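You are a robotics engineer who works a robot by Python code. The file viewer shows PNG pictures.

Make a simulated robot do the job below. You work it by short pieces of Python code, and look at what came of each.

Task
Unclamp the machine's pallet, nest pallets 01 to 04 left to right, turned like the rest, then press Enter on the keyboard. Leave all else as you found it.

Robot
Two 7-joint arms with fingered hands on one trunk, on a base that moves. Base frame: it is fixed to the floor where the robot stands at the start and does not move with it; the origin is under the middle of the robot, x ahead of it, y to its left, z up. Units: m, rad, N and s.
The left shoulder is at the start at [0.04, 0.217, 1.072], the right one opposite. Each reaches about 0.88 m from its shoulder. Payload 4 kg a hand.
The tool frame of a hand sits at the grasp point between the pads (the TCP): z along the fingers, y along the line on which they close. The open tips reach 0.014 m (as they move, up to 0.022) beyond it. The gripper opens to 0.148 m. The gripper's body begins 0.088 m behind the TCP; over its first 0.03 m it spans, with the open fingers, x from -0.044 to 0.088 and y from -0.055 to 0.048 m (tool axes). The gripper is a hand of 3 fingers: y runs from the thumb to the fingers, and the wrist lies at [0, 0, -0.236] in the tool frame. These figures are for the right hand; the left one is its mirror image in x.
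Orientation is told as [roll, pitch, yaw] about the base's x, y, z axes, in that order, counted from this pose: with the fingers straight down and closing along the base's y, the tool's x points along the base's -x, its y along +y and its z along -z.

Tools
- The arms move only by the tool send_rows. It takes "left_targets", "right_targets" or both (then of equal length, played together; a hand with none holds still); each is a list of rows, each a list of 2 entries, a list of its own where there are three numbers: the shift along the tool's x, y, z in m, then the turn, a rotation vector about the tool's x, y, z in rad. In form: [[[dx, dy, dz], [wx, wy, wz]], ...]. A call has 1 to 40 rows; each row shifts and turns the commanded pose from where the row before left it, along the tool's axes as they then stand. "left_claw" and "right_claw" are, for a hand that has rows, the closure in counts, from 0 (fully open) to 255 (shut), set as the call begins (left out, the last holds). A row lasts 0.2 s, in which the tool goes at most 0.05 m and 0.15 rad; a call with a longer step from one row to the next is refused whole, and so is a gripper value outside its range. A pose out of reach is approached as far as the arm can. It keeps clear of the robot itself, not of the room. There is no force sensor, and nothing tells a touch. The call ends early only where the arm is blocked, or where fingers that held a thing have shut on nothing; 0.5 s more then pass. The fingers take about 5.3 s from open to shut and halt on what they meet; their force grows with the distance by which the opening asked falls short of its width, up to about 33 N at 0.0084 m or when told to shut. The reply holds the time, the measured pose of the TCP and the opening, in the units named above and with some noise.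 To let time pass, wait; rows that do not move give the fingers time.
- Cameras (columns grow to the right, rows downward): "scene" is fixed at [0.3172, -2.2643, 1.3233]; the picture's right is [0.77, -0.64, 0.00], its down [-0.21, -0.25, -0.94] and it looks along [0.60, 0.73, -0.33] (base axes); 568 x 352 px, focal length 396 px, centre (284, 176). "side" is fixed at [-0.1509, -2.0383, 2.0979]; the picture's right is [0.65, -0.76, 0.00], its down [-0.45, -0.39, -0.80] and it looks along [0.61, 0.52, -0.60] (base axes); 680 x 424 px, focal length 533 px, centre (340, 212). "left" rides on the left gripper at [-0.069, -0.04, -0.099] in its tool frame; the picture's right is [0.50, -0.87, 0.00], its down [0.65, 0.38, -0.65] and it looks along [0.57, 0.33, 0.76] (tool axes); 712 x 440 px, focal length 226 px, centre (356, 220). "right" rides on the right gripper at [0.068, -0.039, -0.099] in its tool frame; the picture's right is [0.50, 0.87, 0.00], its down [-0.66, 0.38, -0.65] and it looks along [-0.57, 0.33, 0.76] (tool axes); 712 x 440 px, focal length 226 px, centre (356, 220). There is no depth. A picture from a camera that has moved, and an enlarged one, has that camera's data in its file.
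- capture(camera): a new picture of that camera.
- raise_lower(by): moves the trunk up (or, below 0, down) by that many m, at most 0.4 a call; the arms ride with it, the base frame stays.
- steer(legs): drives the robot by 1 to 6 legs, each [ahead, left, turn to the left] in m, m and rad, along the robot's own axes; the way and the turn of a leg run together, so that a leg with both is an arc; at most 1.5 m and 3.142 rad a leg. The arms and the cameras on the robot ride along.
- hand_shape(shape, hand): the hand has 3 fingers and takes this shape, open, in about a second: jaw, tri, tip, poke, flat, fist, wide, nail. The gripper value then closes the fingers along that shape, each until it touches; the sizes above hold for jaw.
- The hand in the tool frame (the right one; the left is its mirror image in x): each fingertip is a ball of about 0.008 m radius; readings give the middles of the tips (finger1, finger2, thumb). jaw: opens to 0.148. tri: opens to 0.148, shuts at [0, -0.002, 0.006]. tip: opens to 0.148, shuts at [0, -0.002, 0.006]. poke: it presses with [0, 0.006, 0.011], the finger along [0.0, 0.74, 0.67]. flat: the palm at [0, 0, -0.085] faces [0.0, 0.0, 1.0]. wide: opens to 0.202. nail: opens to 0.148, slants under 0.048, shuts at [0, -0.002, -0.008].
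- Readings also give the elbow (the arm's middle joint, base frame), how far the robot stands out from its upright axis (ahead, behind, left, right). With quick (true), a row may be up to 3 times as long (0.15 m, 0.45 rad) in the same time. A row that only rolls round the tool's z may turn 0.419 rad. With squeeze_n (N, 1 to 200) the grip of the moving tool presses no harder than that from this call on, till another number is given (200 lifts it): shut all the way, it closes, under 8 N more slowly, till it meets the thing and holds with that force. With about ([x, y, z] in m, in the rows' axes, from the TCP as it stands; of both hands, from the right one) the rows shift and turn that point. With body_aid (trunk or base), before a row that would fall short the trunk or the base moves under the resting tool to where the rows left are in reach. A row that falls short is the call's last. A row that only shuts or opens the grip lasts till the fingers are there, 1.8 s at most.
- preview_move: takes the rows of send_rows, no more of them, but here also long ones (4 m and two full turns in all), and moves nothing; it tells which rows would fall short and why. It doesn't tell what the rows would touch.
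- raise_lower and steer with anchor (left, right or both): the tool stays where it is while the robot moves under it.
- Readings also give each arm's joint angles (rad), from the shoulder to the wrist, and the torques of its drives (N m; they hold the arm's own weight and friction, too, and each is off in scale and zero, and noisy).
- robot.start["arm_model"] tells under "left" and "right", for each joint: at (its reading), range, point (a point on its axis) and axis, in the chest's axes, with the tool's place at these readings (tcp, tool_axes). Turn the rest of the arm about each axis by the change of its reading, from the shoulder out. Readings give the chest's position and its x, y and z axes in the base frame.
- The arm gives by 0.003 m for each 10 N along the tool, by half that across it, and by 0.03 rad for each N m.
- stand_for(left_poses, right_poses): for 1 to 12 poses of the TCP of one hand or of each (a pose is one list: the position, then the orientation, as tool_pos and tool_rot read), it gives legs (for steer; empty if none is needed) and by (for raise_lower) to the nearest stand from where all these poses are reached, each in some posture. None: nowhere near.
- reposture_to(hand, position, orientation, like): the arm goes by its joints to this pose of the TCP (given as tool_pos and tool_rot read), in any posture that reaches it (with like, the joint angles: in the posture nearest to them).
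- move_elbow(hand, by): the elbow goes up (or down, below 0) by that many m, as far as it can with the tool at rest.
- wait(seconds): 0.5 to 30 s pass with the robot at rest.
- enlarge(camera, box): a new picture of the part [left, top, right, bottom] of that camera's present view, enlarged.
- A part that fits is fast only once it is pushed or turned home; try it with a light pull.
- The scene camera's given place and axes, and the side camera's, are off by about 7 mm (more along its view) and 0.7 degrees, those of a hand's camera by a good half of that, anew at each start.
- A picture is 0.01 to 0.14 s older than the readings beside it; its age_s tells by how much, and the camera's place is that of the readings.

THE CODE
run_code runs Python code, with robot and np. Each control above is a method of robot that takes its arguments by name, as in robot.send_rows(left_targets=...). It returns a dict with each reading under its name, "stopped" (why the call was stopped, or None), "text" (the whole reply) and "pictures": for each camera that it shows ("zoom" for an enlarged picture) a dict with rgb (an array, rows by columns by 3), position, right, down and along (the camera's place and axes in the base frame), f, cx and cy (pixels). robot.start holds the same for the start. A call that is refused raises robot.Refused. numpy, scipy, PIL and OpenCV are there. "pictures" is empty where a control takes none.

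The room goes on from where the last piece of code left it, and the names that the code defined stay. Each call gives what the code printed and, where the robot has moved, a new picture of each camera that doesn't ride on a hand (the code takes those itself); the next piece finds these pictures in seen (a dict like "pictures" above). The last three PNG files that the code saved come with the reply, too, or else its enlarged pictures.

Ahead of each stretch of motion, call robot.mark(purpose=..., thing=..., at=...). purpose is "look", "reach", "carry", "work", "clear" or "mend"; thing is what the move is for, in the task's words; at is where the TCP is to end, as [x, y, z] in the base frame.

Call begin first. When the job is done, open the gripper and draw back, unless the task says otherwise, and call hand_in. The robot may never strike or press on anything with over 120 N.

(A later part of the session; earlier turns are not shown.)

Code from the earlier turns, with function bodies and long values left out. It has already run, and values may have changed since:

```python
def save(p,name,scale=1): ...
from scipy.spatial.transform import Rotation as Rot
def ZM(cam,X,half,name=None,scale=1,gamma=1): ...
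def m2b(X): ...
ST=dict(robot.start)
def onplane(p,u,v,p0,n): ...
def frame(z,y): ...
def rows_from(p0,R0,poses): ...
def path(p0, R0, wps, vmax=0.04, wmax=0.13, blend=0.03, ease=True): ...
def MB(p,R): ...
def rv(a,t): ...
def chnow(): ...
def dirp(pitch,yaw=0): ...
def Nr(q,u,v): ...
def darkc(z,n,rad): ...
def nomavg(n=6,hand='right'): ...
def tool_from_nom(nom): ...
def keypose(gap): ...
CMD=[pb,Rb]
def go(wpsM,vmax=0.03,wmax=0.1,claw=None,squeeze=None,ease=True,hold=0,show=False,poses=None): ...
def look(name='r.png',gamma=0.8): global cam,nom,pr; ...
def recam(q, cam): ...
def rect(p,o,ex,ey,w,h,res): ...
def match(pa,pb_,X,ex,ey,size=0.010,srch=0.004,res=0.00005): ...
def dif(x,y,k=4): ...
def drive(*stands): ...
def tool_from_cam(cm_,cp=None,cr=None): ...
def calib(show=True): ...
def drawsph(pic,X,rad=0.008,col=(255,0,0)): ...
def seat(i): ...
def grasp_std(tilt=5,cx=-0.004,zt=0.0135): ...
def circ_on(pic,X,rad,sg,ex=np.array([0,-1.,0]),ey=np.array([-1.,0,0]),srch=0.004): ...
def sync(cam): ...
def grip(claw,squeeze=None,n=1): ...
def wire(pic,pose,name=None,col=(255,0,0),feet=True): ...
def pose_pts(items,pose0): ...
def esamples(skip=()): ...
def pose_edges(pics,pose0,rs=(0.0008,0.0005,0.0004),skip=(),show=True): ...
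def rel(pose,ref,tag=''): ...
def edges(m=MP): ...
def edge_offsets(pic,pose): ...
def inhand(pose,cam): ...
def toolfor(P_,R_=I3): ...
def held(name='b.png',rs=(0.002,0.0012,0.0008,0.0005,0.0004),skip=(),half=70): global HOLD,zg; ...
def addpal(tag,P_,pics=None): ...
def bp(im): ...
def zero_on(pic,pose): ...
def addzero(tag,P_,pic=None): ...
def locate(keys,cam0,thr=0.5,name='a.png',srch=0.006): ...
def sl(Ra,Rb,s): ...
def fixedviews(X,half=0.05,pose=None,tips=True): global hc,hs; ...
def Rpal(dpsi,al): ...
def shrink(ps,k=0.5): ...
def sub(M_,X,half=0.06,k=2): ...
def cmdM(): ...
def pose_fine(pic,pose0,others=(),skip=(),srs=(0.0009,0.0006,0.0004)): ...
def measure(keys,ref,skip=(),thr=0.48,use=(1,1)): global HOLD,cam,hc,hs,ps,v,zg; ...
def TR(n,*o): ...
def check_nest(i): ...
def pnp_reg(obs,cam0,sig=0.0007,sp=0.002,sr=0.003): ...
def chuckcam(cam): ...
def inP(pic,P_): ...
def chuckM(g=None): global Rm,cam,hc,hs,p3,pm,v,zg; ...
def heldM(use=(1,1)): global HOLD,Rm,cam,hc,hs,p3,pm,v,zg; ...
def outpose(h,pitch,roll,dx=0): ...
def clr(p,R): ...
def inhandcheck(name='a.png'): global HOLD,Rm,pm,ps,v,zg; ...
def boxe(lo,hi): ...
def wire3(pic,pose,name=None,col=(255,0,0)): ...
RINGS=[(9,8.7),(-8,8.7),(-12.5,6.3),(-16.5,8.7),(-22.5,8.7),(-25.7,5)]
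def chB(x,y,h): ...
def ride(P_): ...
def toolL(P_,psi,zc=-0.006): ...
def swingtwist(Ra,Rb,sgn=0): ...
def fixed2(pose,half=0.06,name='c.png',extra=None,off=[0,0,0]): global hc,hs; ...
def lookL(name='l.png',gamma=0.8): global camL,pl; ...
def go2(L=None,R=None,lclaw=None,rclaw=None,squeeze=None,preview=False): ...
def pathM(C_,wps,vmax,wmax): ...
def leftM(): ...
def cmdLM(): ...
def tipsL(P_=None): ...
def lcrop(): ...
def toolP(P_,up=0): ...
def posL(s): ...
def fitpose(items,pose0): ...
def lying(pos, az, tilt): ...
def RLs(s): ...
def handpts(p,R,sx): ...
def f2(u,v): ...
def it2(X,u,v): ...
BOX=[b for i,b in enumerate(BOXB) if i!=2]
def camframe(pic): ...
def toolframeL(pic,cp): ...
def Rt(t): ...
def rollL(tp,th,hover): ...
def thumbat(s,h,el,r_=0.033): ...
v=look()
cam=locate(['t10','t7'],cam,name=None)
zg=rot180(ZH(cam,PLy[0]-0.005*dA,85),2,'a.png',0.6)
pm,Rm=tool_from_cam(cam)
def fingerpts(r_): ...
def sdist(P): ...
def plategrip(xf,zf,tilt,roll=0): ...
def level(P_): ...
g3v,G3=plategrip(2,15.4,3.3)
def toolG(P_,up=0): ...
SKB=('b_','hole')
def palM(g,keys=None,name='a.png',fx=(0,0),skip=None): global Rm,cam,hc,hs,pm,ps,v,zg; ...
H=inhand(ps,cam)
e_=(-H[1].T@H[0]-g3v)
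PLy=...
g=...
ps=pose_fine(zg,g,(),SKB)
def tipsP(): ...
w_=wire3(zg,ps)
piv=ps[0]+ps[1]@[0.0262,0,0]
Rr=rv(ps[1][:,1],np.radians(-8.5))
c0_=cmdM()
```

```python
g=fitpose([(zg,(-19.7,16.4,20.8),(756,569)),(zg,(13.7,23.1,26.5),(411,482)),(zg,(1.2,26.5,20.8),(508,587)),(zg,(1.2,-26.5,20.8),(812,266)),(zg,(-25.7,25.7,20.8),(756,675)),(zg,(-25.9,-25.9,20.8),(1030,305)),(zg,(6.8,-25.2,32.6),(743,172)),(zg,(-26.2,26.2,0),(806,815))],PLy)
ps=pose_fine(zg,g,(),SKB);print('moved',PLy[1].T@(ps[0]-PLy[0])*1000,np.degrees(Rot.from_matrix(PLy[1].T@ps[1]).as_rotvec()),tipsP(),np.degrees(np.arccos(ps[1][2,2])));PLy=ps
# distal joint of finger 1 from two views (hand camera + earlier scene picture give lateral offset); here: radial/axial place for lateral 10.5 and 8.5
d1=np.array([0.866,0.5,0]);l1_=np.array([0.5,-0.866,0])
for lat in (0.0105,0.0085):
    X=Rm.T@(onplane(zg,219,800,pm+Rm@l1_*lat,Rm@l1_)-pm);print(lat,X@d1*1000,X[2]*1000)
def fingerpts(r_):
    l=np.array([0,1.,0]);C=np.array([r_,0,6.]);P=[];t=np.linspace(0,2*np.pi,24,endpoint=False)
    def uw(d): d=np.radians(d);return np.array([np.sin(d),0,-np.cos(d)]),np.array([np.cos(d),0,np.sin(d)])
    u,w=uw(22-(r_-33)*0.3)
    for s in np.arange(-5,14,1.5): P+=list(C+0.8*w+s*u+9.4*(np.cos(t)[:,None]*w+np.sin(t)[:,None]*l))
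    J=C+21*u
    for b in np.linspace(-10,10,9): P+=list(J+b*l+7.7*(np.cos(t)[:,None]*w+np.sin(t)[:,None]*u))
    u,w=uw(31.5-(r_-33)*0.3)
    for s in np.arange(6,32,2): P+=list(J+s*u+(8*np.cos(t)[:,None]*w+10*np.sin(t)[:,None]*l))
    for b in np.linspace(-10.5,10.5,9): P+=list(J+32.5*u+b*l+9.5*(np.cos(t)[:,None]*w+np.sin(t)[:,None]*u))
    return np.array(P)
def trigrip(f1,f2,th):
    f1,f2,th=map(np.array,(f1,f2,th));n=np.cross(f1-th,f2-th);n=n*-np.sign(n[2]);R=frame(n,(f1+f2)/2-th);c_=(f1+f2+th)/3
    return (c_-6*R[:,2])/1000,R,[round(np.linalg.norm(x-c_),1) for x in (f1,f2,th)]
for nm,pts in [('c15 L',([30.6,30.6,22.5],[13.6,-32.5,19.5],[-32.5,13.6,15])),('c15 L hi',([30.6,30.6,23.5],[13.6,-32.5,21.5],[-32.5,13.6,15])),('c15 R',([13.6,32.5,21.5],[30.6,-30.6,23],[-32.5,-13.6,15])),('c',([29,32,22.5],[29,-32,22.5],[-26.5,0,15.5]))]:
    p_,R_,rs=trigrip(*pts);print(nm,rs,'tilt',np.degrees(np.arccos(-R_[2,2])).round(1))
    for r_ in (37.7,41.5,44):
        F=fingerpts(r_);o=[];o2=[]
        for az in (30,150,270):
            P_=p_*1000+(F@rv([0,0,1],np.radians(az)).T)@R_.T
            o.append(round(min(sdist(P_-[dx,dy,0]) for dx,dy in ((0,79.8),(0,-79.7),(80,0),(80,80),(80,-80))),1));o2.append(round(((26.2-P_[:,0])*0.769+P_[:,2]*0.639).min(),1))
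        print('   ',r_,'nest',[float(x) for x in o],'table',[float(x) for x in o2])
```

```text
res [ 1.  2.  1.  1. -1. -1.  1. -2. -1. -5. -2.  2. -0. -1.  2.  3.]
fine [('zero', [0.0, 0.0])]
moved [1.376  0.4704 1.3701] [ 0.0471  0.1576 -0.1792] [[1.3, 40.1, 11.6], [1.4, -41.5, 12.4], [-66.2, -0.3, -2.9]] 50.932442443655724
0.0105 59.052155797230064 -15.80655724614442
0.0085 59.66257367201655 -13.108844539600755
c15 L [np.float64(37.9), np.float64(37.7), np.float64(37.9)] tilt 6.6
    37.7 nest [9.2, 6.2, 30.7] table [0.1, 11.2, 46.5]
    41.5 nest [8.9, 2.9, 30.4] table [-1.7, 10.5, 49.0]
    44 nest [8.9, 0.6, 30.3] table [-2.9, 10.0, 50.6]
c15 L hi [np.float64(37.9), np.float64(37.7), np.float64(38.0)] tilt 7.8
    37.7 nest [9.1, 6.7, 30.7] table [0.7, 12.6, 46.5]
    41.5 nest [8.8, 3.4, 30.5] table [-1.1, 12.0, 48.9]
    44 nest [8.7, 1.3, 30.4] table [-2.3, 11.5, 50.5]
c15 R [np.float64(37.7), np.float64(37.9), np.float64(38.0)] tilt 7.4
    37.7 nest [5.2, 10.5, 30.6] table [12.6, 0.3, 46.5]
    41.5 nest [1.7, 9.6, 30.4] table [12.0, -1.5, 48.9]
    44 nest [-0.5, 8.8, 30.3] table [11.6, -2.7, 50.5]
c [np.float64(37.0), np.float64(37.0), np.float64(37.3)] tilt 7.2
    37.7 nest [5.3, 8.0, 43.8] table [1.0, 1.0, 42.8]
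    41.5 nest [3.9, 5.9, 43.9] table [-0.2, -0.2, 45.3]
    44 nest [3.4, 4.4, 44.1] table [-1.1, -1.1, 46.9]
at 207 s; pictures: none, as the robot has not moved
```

```python
g3v,G3,rs=trigrip([30.1,30.9,23.8],[14,-32.3,21.0],[-32.3,13.2,14.3]);print(rs,g3v,G3)
sync(cam)
t_=toolG(PLy);t1=(t_[0]-0.004*PLy[1][:,0]+0.001*PLy[1][:,2],t_[1])
pp=path(*CMD,[MB(*t1),MB(*t_)],0.005,0.06);print(robot.preview_move(right_targets=rows_from(*CMD,pp))['text']);print('wrist',t_[0]-0.236*t_[1][:,2],'knuckle',t_[0]+t_[1]@[0.058,0.034,-0.046],'cam',t_[0]+t_[1]@[0.069,-0.04,-0.099])
robot.mark(purpose='reach',thing='pallet 03',at=m2b(t_[0]).tolist())
r=go([t1],vmax=0.005,wmax=0.06)
palM(PLy)
H=inhand(ps,cam);e_=(-H[1].T@H[0]-g3v);print('TCP in pallet - plan',e_*1000,np.degrees(Rot.from_matrix(H[1].T@G3.T).as_rotvec()),tipsP())
print('tip heights',(pm+np.array(ST['right_fingertips'])@Rm.T)[:,2]-0.7455)
```

```text
[np.float64(37.8), np.float64(37.6), np.float64(37.8)] [0.003  0.0039 0.0256] [[ 0.2417  0.9589  0.1489]
 [ 0.9694 -0.2452  0.0059]
 [ 0.0422  0.1429 -0.9888]]
every row is in reach
right fingertips at the last pose, as now bent (base frame): [[0.891, -1.518, 0.76], [0.814, -1.544, 0.773], [0.843, -1.48, 0.811]]
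wrist [0.0695 0.0987 0.9552] knuckle [0.1002 0.1993 0.7832] cam [0.1252 0.2196 0.8691]
rows 8 t 209.0 stopped None err mm [-0.3 -0.1 -0.1] rot [-0.0007  0.0025 -0.0019] q [1.382, 0.134, -1.562, 0.986, 2.41, -1.218, 2.609] gap 0.0762 tips [[0.0398, 0.0243, 0.0063], [-0.0401, 0.0227, 0.0053], [-0.0002, -0.0461, 0.0065]] tq [20.15, -0.73, 5.83, 1.12, 0.56, 0.3, -0.04]
nom-cmd mm [-0.  -0.8  0. ] [-0.0016 -0.0003 -0.0012]
fine [('zero', [0.0, 0.0]), ('screw', [-0.03, 0.01])]
TCP in pallet - plan [-4.0918  0.4706  1.787 ] [-0.0391  0.2925 -0.4085] [[33.0, 36.8, 26.1], [11.5, -40.1, 23.7], [-44.3, 15.8, 14.6]]
tip heights [0.0124 0.027  0.0647]
at 209 s; pictures: scene, side, a.png
```

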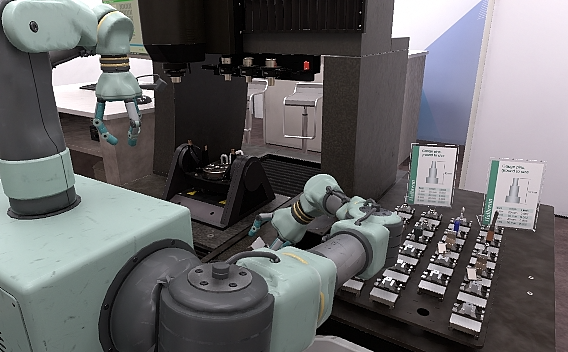

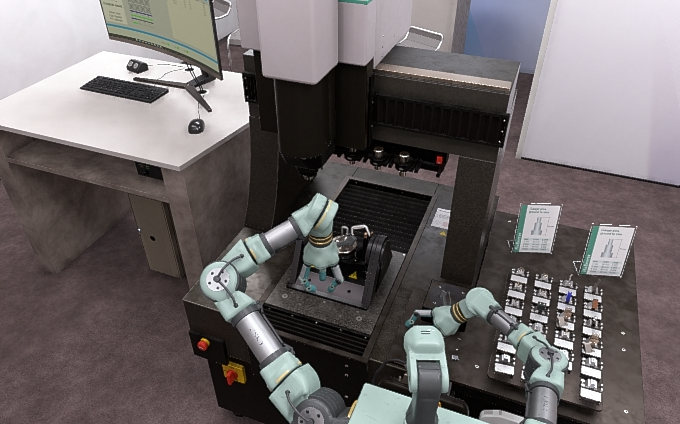

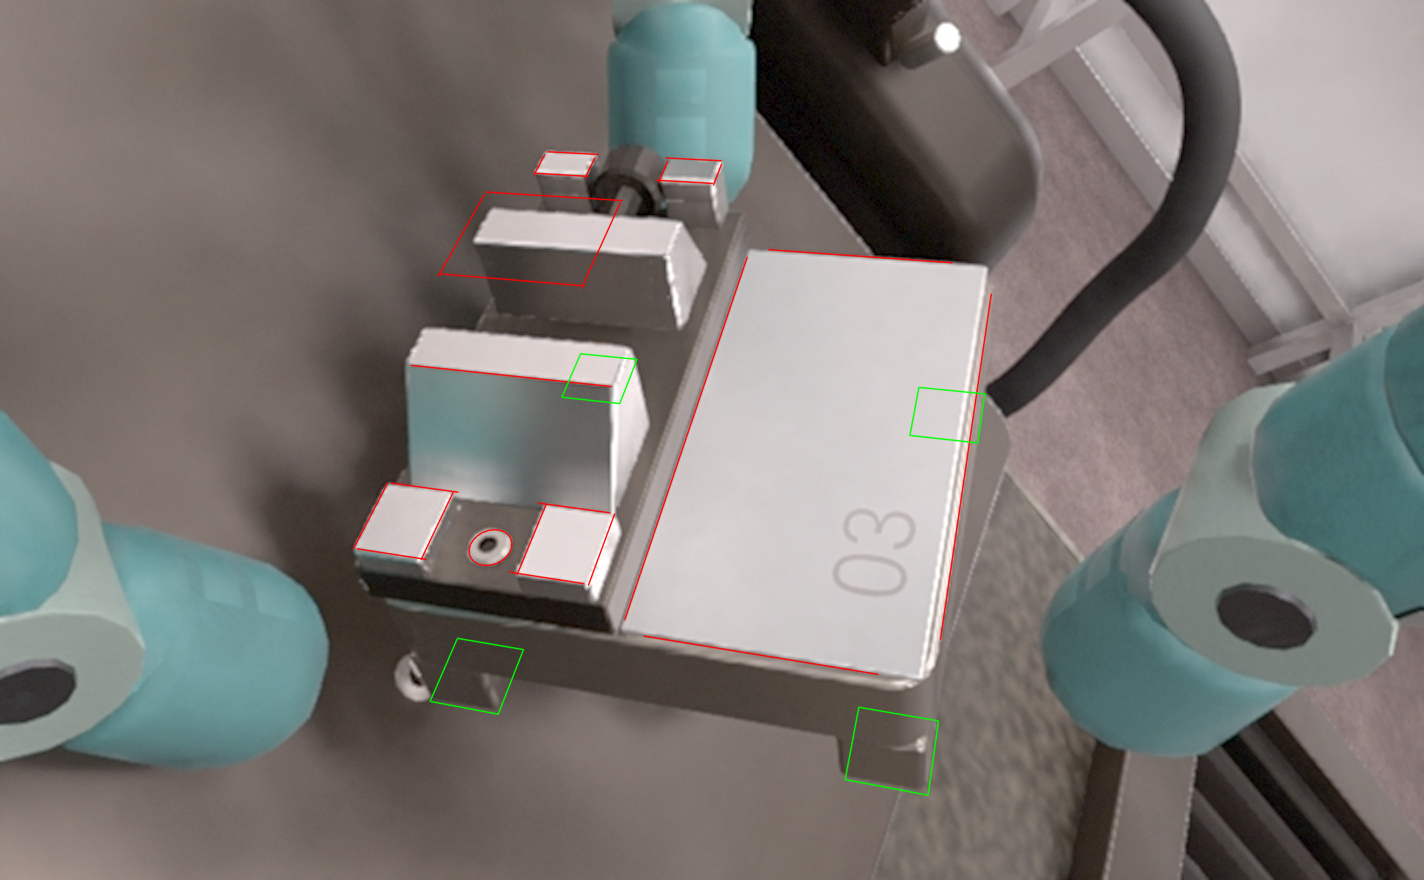

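```python
PLy=ps;c0_=cmdM()
r=go([(c0_[0]+ps[1]@(-e_+[-0.0005,-0.0004,-0.0002]),c0_[1])],vmax=0.002,claw=137,squeeze=22)
palM(PLy,name='b.png')
H=inhand(ps,cam);e_=(-H[1].T@H[0]-g3v);print('TCP in pallet - plan',e_*1000,np.degrees(Rot.from_matrix(H[1].T@G3.T).as_rotvec()),tipsP())
if np.linalg.norm(e_-[-0.0005,-0.0004,0])<0.0014:
    PLy=ps;r=grip(255,22)
    palM(PLy);HOLD=inhand(ps,cam)
    print('moved',PLy[1].T@(ps[0]-PLy[0])*1000,np.degrees(Rot.from_matrix(PLy[1].T@ps[1]).as_rotvec()),tipsP())
```

```text
rows 5 t 210.5 stopped None err mm [-0.3 -1.6 -1.2] rot [-0.0007  0.0015 -0.0009] q [1.374, 0.136, -1.562, 0.988, 2.403, -1.213, 2.602] gap 0.0693 tips [[0.0372, 0.0211, 0.0054], [-0.0381, 0.0219, 0.0052], [0.0008, -0.0419, 0.006]] tq [19.76, -0.72, 5.56, 1.13, 0.43, 0.36, -0.04]
nom-cmd mm [-0.4  0.7 -0.6] [ 0.001 -0.    -0.002]
fine [('zero', [-0.0, 0.0]), ('screw', [-0.02, 0.02])]
TCP in pallet - plan [-0.128  -0.7128 -0.8647] [-0.218   0.366  -0.3728] [[33.1, 33.9, 23.7], [15.2, -39.2, 21.2], [-36.2, 14.5, 13.1]]
rows 1 t 211.9 stopped None err mm [-0.7 -1.9 -1. ] rot [ 0.0013  0.0005 -0.0003] q [1.374, 0.136, -1.56, 0.988, 2.405, -1.213, 2.601] gap 0.0558 tips [[0.0231, 0.0205, 0.004], [-0.021, 0.0137, 0.0037], [-0.0004, -0.0375, 0.005]] tq [19.52, 0.43, 5.17, 0.27, 0.25, 0.32, -0.03]
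nom-cmd mm [-0.7  0.5 -0.4] [ 0.0036  0.0007 -0.0015]
fine []
moved [ 0.0647  1.6609 -0.291 ] [ 0.9588  0.0426 -0.8952] [[28.4, 19.2, 24.7], [11.5, -22.0, 23.2], [-32.7, 9.9, 15.1]]
at 212 s; pictures: scene, side, b.png, a.png
```

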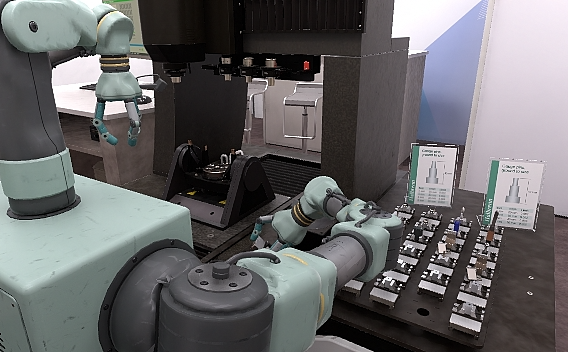

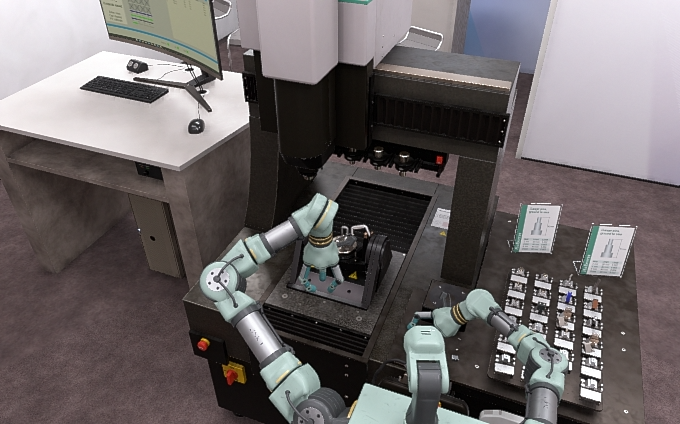

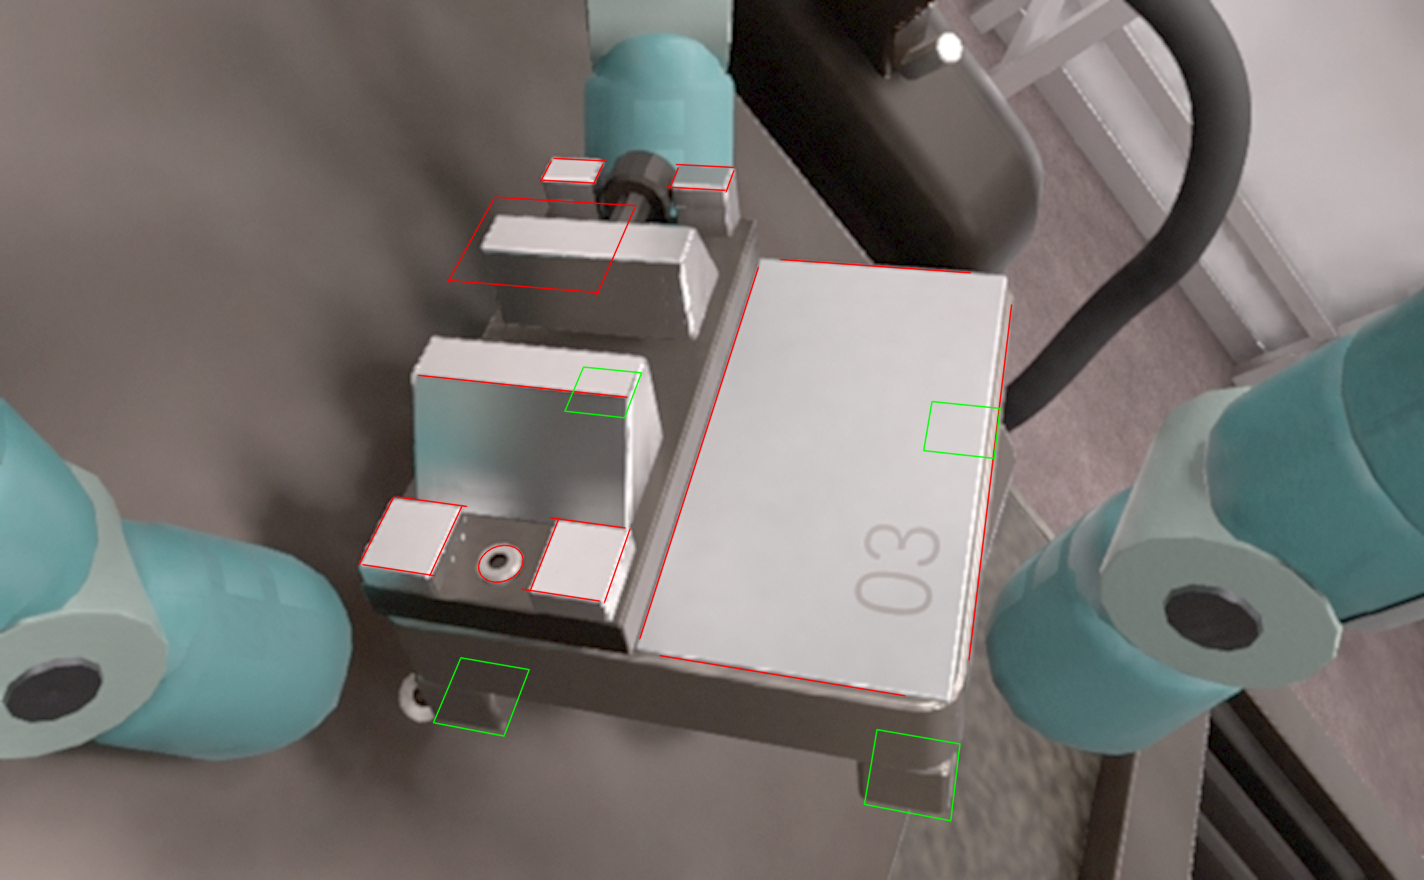

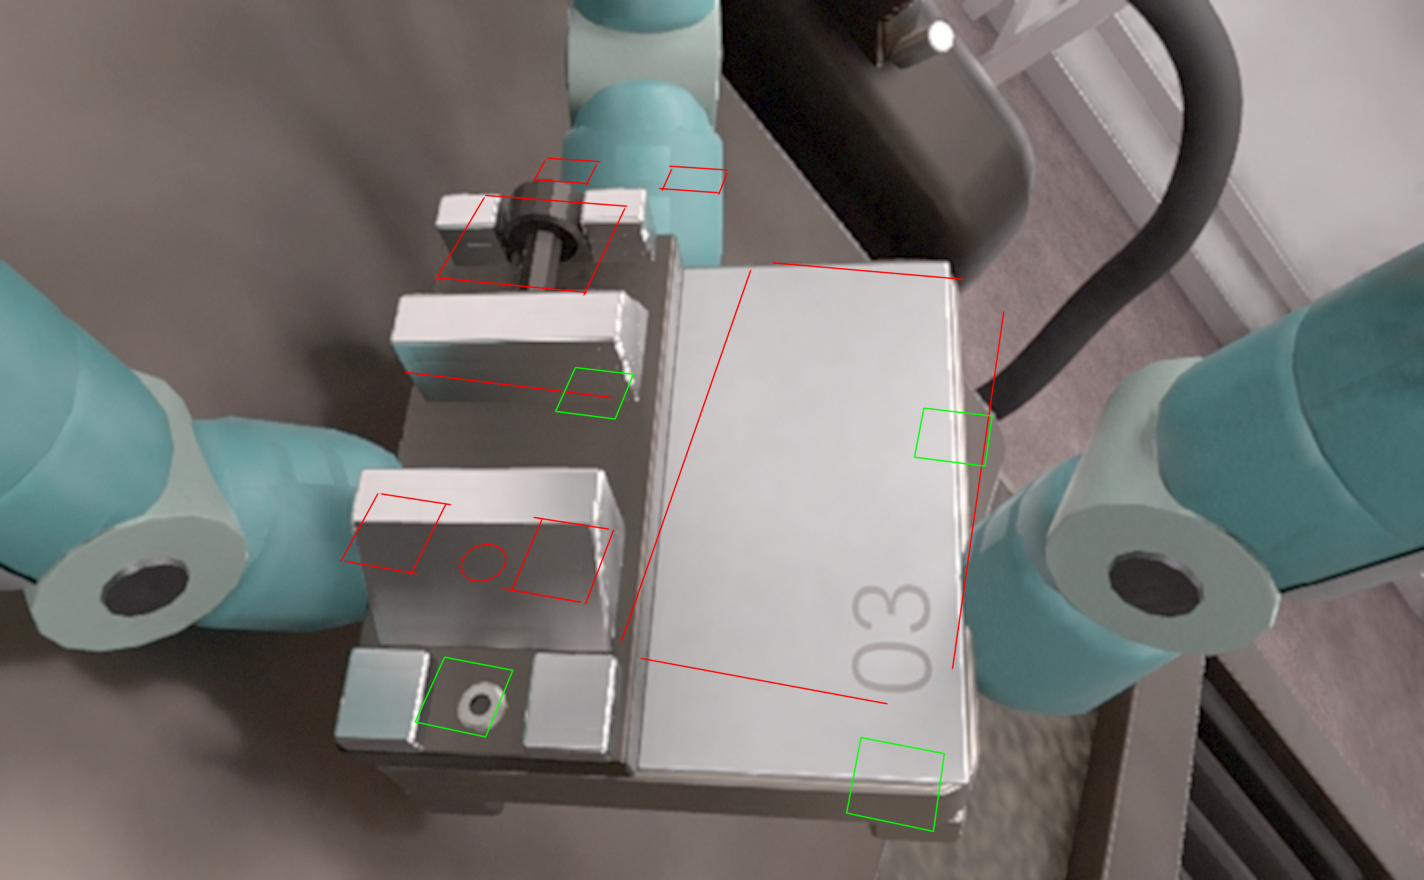

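```python
g=fitpose([(zg,(-19.7,16.4,20.8),(892,666)),(zg,(13.7,23.1,26.5),(480,704)),(zg,(1.2,26.5,20.8),(636,775)),(zg,(1.2,-26.5,20.8),(683,269)),(zg,(-25.7,25.7,20.8),(965,785)),(zg,(-25.9,-25.9,20.8),(950,262)),(zg,(6.8,-25.2,32.6),(614,205)),(zg,(21.2,-25.2,32.6),(468,211))],PLy)
ps=pose_fine(zg,g,(),SKB);print('moved',PLy[1].T@(ps[0]-PLy[0])*1000,np.degrees(Rot.from_matrix(PLy[1].T@ps[1]).as_rotvec()),tipsP())
palM(ps);HOLD=inhand(ps,cam);print('moved',PLy[1].T@(ps[0]-PLy[0])*1000,np.degrees(Rot.from_matrix(PLy[1].T@ps[1]).as_rotvec()),tipsP())
r=robot.capture(camera='right');print(r['text'])
print(HOLD[1].T)
hc=ZM('scene',ps[0]+[0,-0.01,0.015],0.05,'c.png',2.4,0.55)
```

```text
res [-2.  1. -0.  3. -1. -1.  2. -2.  2. -3.  0.  3. -4.  0.  1. -1.]
fine [('zero', [-0.01, -0.0]), ('screw', [-0.0, 0.06])]
moved [1.1352 6.1461 1.5561] [-11.3715  -0.6247   8.5095] [[29.3, 4.9, 24.7], [5.9, -31.9, 15.0], [-32.5, 7.8, 15.2]]
nom-cmd mm [-0.7  0.5 -0.4] [ 0.0036  0.0007 -0.0015]
fine [('zero', [-0.01, -0.01]), ('screw', [-0.01, 0.09])]
moved [1.3012 6.0651 1.3985] [-11.336   -0.9888   8.5352] [[29.3, 4.9, 24.7], [5.9, -31.8, 15.1], [-32.5, 7.8, 15.6]]
taken
[[ 0.3899  0.9108  0.1361]
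 [ 0.8953 -0.4095  0.1755]
 [ 0.2156  0.0534 -0.975 ]]
at 212 s; pictures: a.png, c.png
```

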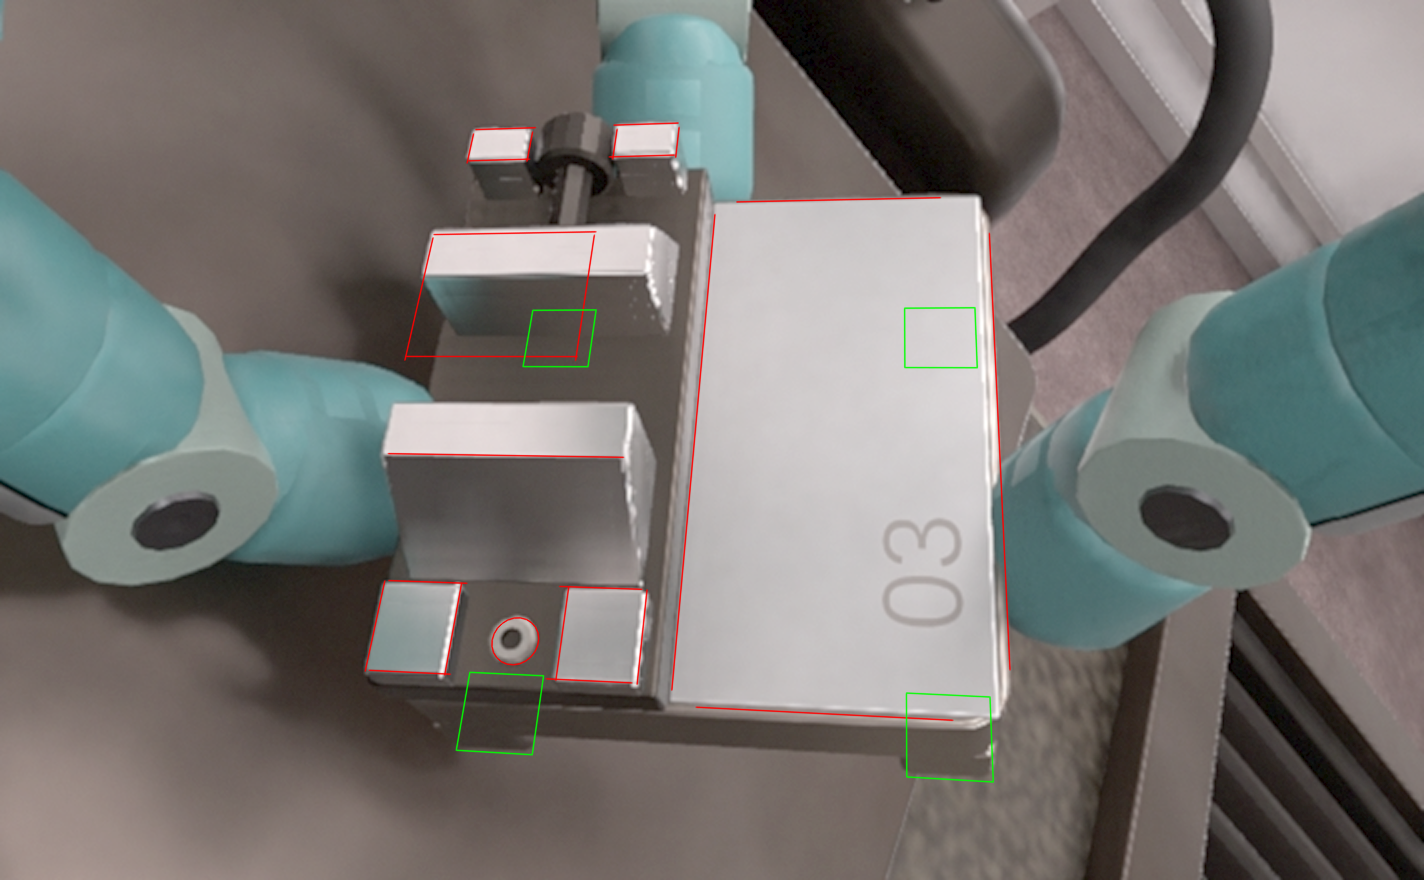

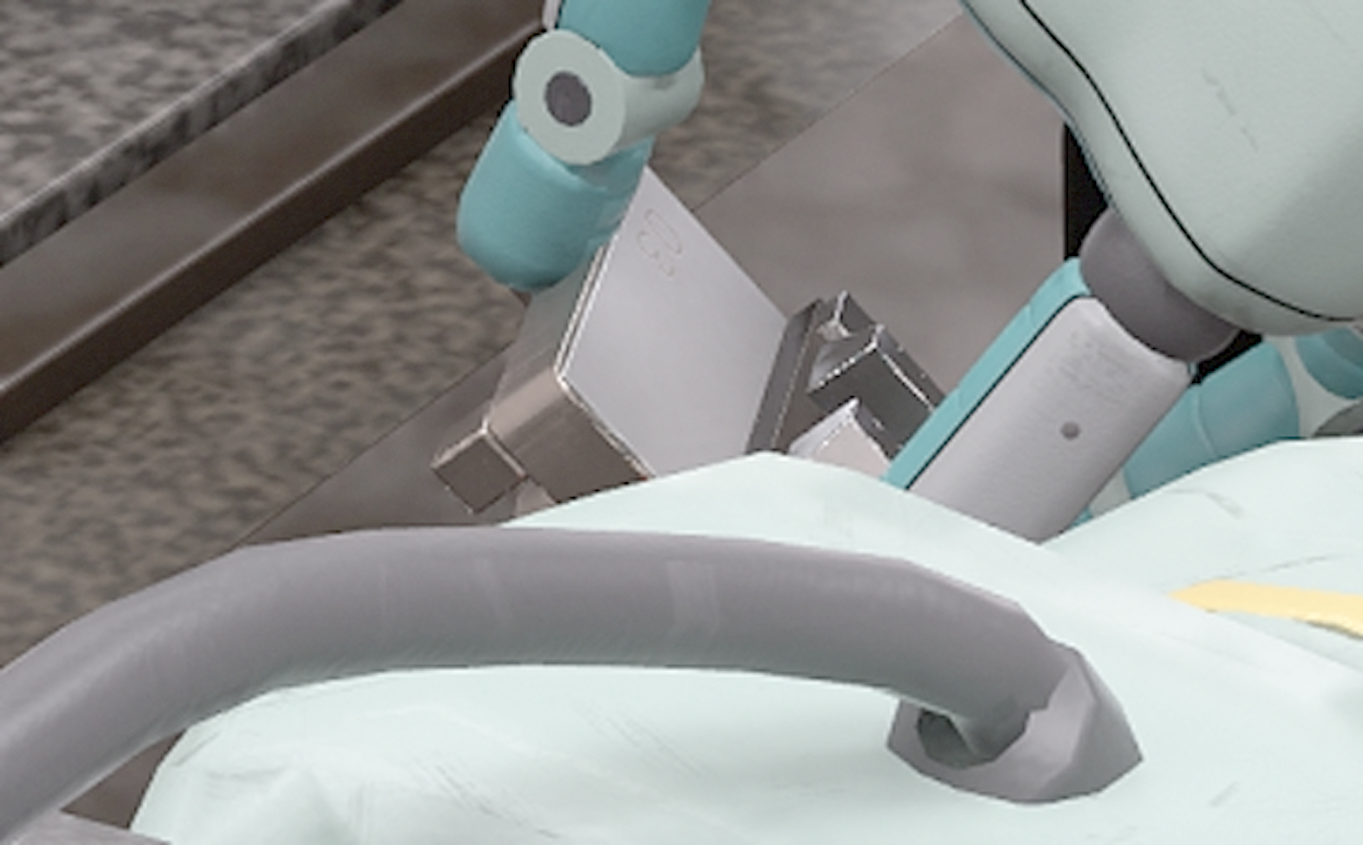

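```python
for xf,zf,tilt,roll in [(6,17,3,0),(3,17,3,0),(3,17,3,1.5),(0,17,3,0),(3,17,7,0),(3,19,7,0),(-3,17,3,0)]:
    p_,R_=plategrip(xf+4.5,zf,tilt,roll);o=[]
    for r_ in (37.5,41):
        F=fingerpts(r_)
        for az,dy in ((30,79.8),(150,-79.7)): o.append(float(round(sdist(p_*1000+(F@rv([0,0,1],np.radians(az)).T)@R_.T-[0,dy,0]),1)))
    print(xf,zf,tilt,roll,o)
azn=np.degrees(np.arctan2(-ps[1][0,1],ps[1][1,1]))+180;print('az',azn)
Rr=rv([0,0,1],np.radians(97-azn));c0_=cmdM();cc=ps[0]+ps[1]@[0,0,0.005]
robot.mark(purpose='mend',thing='grip on pallet 03',at=m2b(cc+Rr@(c0_[0]-cc)).tolist())
r=go([(cc+Rr@(c0_[0]-cc),Rr@c0_[1])],vmax=0.004,wmax=0.07)
r=grip(122,10)
g=(cc+Rr@(ps[0]-cc),Rr@ps[1]);palM(g)
print('moved',g[1].T@(ps[0]-g[0])*1000,np.degrees(Rot.from_matrix(g[1].T@ps[1]).as_rotvec()),tipsP())
```

```text
6 17 3 0 [2.7, 4.6, 0.3, 2.6]
3 17 3 0 [2.7, 4.6, 0.4, 2.6]
3 17 3 1.5 [3.7, 3.6, 1.4, 1.7]
0 17 3 0 [3.4, 4.8, 1.0, 2.6]
3 17 7 0 [2.6, 4.4, 0.4, 2.4]
3 19 7 0 [3.4, 5.7, 1.6, 3.9]
-3 17 3 0 [4.8, 6.2, 2.3, 3.6]
az 115.03107063171021
rows 7 t 213.8 stopped None err mm [-0.7 -0.2 -1.7] rot [ 0.0046  0.0034 -0.0009] q [1.496, 0.234, -1.819, 1.328, 2.136, -0.714, 2.997] gap 0.0563 tips [[0.0289, 0.0173, 0.0052], [-0.0207, 0.0101, 0.0033], [0.0006, -0.0395, 0.0051]] tq [19.3, -0.02, 5.96, -0.84, 0.08, 0.27, -0.06]
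rows 1 t 215.3 stopped None err mm [-1.6  0.2  0.2] rot [0.0015 0.0002 0.0004] q [1.501, 0.234, -1.824, 1.333, 2.131, -0.71, 3.005] gap 0.0765 tips [[0.0391, 0.0217, 0.006], [-0.0402, 0.0232, 0.0058], [-0.0004, -0.0466, 0.0057]] tq [19.11, 0.42, 4.72, -0.69, 0.03, 0.21, -0.02]
nom-cmd mm [ 0.2 -0.3  0.2] [ 0.0005 -0.0002 -0.0011]
fine [('zero', [-0.0, 0.0])]
moved [-0.6239 -1.2364  1.2579] [-2.2539  3.9432  3.8294] [[37.1, 17.4, 29.6], [4.2, -51.5, 7.8], [-39.8, 15.7, 12.0]]
at 215 s; pictures: scene, side, a.png
```

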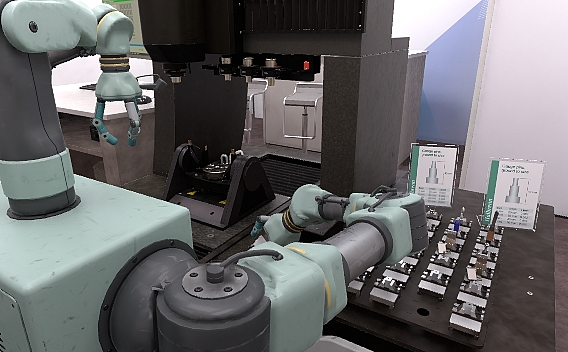

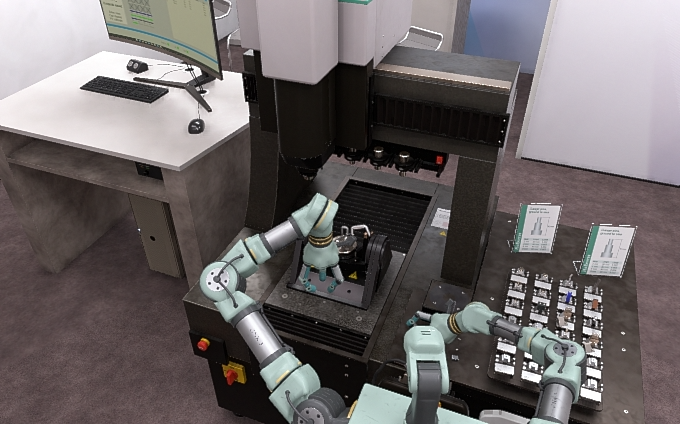

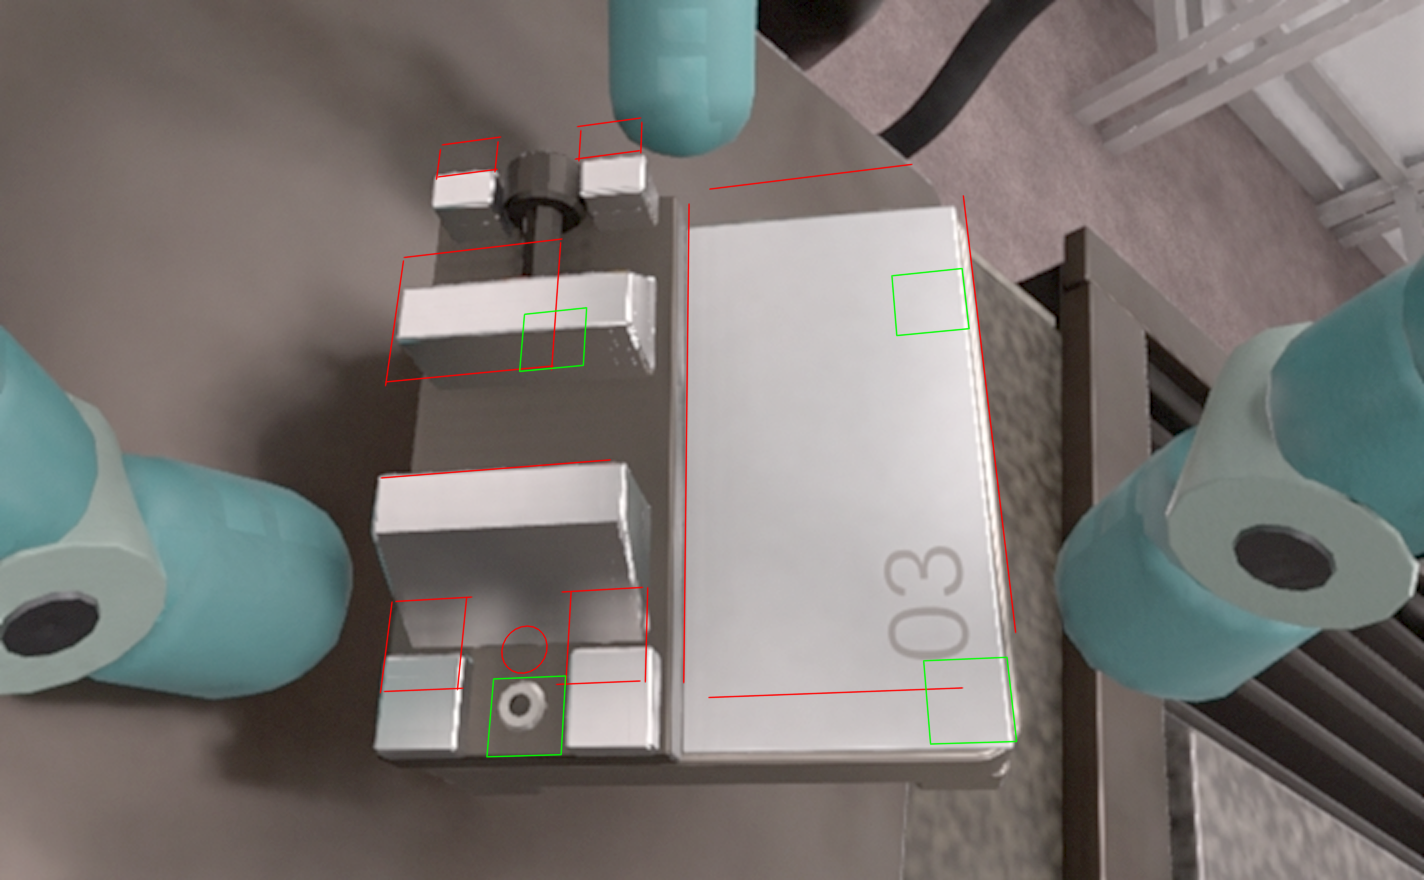

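```python
import inspect
print(ps)
obs_=[(zg,(-19.7,16.4,20.8),(927,632)),(zg,(13.7,23.1,26.5),(520,704)),(zg,(1.2,26.5,20.8),(682,756)),(zg,(1.2,-26.5,20.8),(690,228)),(zg,(-25.7,25.7,20.8),(1010,750)),(zg,(-25.9,-25.9,20.8),(957,208)),(zg,(6.8,-25.2,32.6),(613,175)),(zg,(21.2,-25.2,32.6),(465,190))]
g_=fitpose(obs_,ps)
print(g_)
wire3(zg,g_,'a.png')
save(zg,'b.png')
print(BOX,RINGS)
```

```text
(array([0.0391, 0.2756, 0.7679]), array([[ 0.1334,  0.9809,  0.1417],
       [-0.5798,  0.1932, -0.7915],
       [-0.8037,  0.0234,  0.5945]]))
res [-1. -0.  1.  1. -1.  2. -0. -1.  1. -5.  1.  1. -2.  1.  2. -1.]
(array([0.0432, 0.2761, 0.767 ]), array([[ 0.1299,  0.9792,  0.1559],
       [-0.6133,  0.2029, -0.7633],
       [-0.7791,  0.0036,  0.6269]]))
[([-26.5, -26.5, 9], [26.5, 26.5, 20.8]), ([1.2, -27.2, 20.8], [26.6, 27.2, 26.3]), ([-26.2, -26.2, 0], [-18.5, -18.5, 9]), ([-26.2, 18.5, 0], [-18.5, 26.2, 9]), ([18.5, -26.2, 0], [26.2, -18.5, 9]), ([18.5, 18.5, 0], [26.2, 26.2, 9])] [(9, 8.7), (-8, 8.7), (-12.5, 6.3), (-16.5, 8.7), (-22.5, 8.7), (-25.7, 5)]
at 215 s; pictures: a.png, b.png
```

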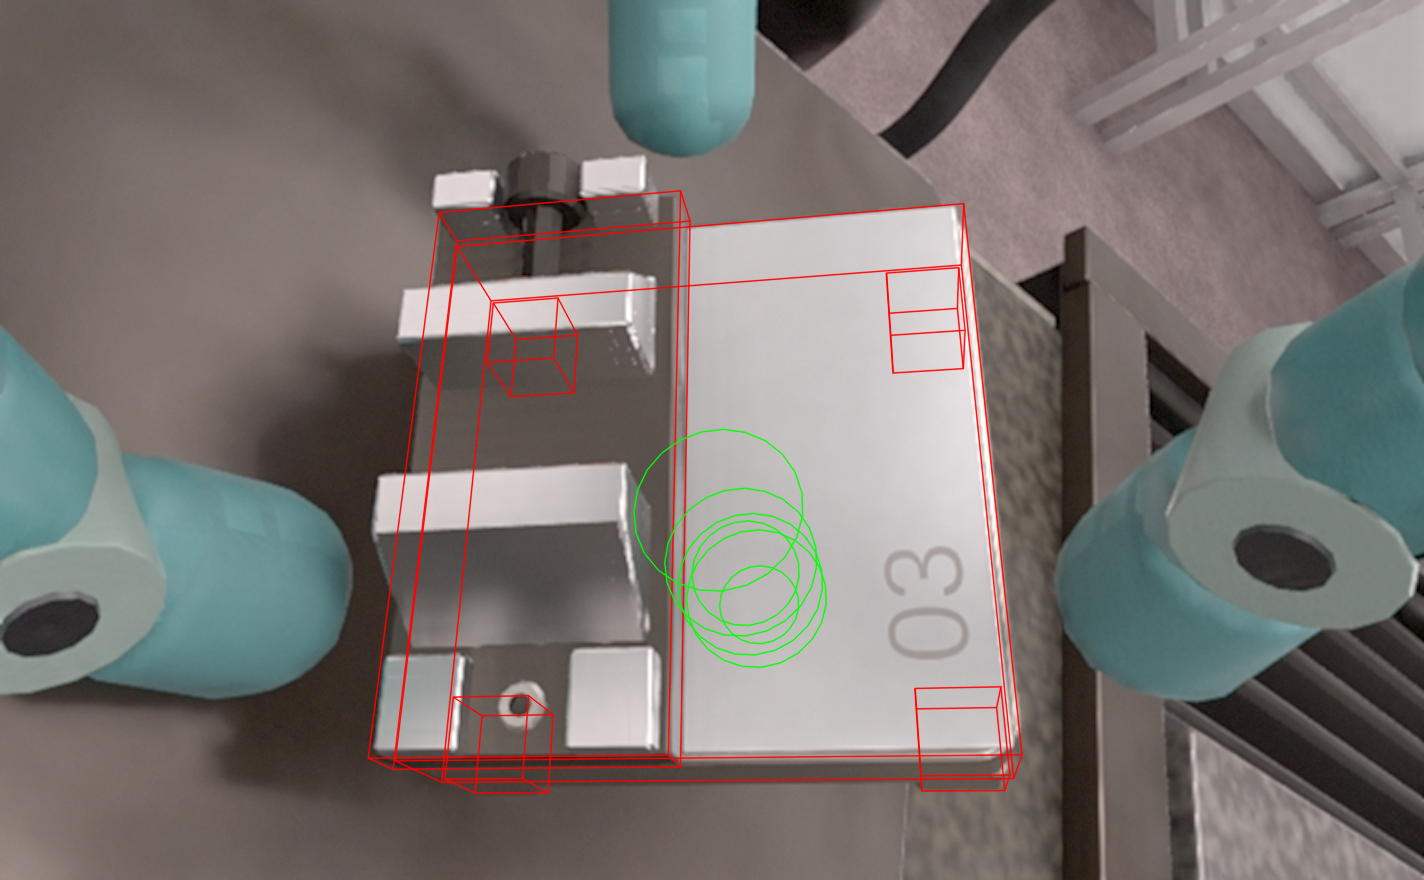

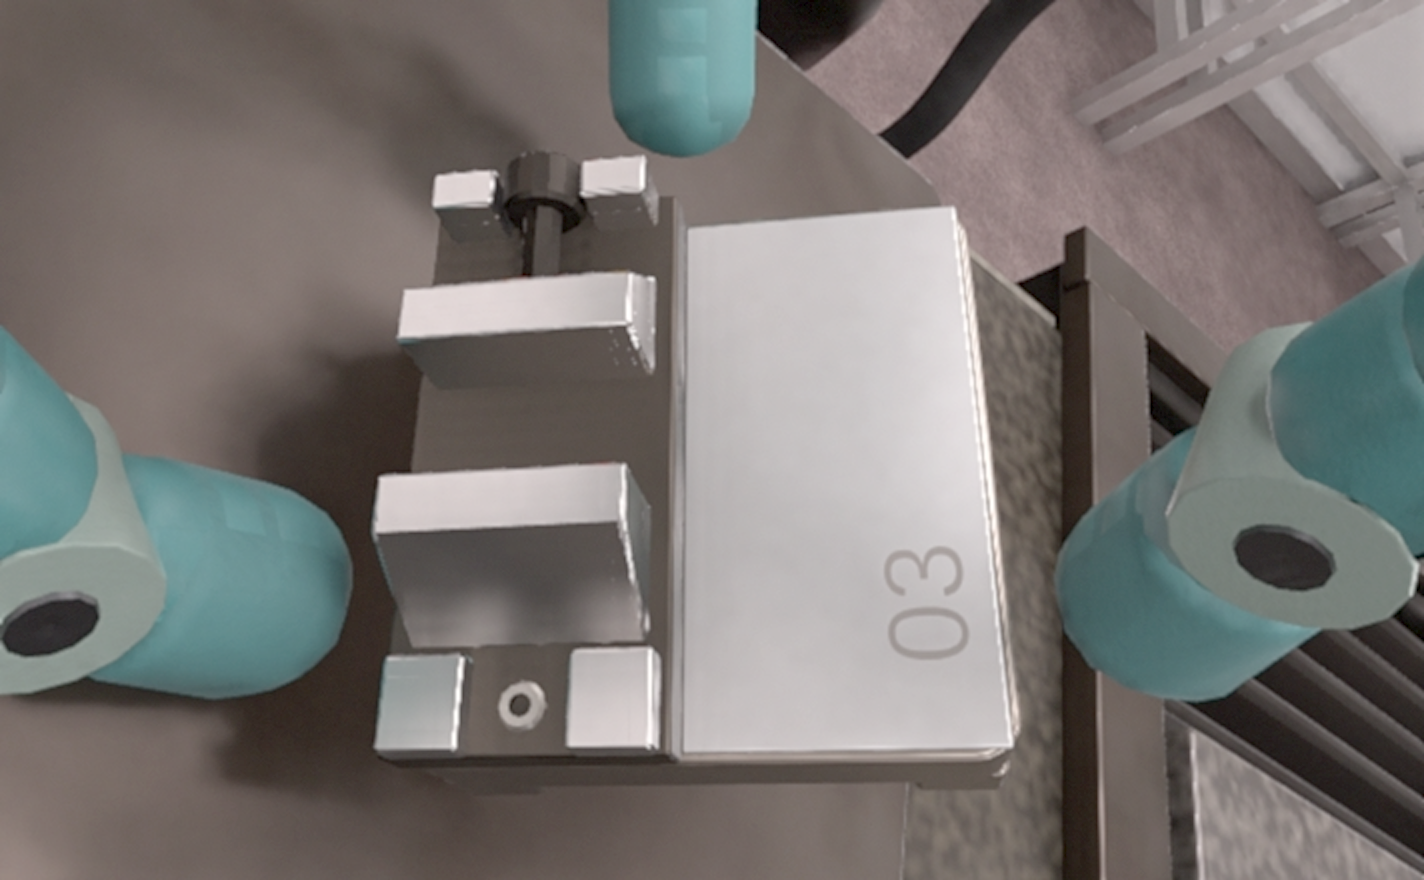

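```python
palM(g_,name='a.png')
print(ps, tipsP())
zz=ps[1][:,2];print('tilt',np.degrees(np.arccos(zz[2])),'spigot az',np.degrees(np.arctan2(-zz[1],-zz[0])))
for nm,X in dict(footBL=(26.2,26.2,0),footBR=(26.2,-26.2,0),spig=(8.7,0,-22.5),spig2=(5,0,-25.7)).items(): print(nm,(ps[0]+ps[1]@np.array(X)/1000).round(4))
print('tool in pallet',((pm-ps[0])@ps[1]*1000).round(1),(ps[1].T@Rm).round(3))
print(pm,Rm)
save(v,'b.png')
fixed2(ps,0.12,'c.png',extra=pm+np.array(ST['right_fingertips'])@Rm.T)
print(ST['right_fingertips'],ST['right_elbow'] if 'right_elbow' in ST else list(ST.keys()))
```

```text
nom-cmd mm [ 0.2 -0.3  0.2] [ 0.0005 -0.0002 -0.0011]
fine [('zero', [-0.01, -0.01]), ('screw', [-0.03, 0.1])]
(array([0.0433, 0.276 , 0.7668]), array([[ 0.1393,  0.9781,  0.155 ],
       [-0.6244,  0.2082, -0.7528],
       [-0.7686,  0.008 ,  0.6397]])) [[37.5, 12.6, 28.2], [3.6, -55.8, 6.9], [-40.3, 11.1, 15.0]]
tilt 50.22864977916633 spigot az 101.63428758341315
footBL [0.0726 0.2651 0.7469]
footBR [0.0213 0.2542 0.7464]
spig [0.041  0.2875 0.7457]
spig2 [0.04   0.2923 0.7465]
tool in pallet [  0.  -11.8  22.5] [[ 0.444  0.881  0.163]
 [ 0.853 -0.472  0.222]
 [ 0.272  0.04  -0.961]]
[0.0352 0.2566 0.781 ] [[ 0.9388 -0.3323  0.0907]
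 [-0.3048 -0.6787  0.6682]
 [-0.1605 -0.6549 -0.7384]]
[[0.0391, 0.0217, 0.006], [-0.0402, 0.0232, 0.0058], [-0.0004, -0.0466, 0.0057]] [0.8085, -1.9375, 1.0382]
at 215 s; pictures: a.png, b.png, c.png
```

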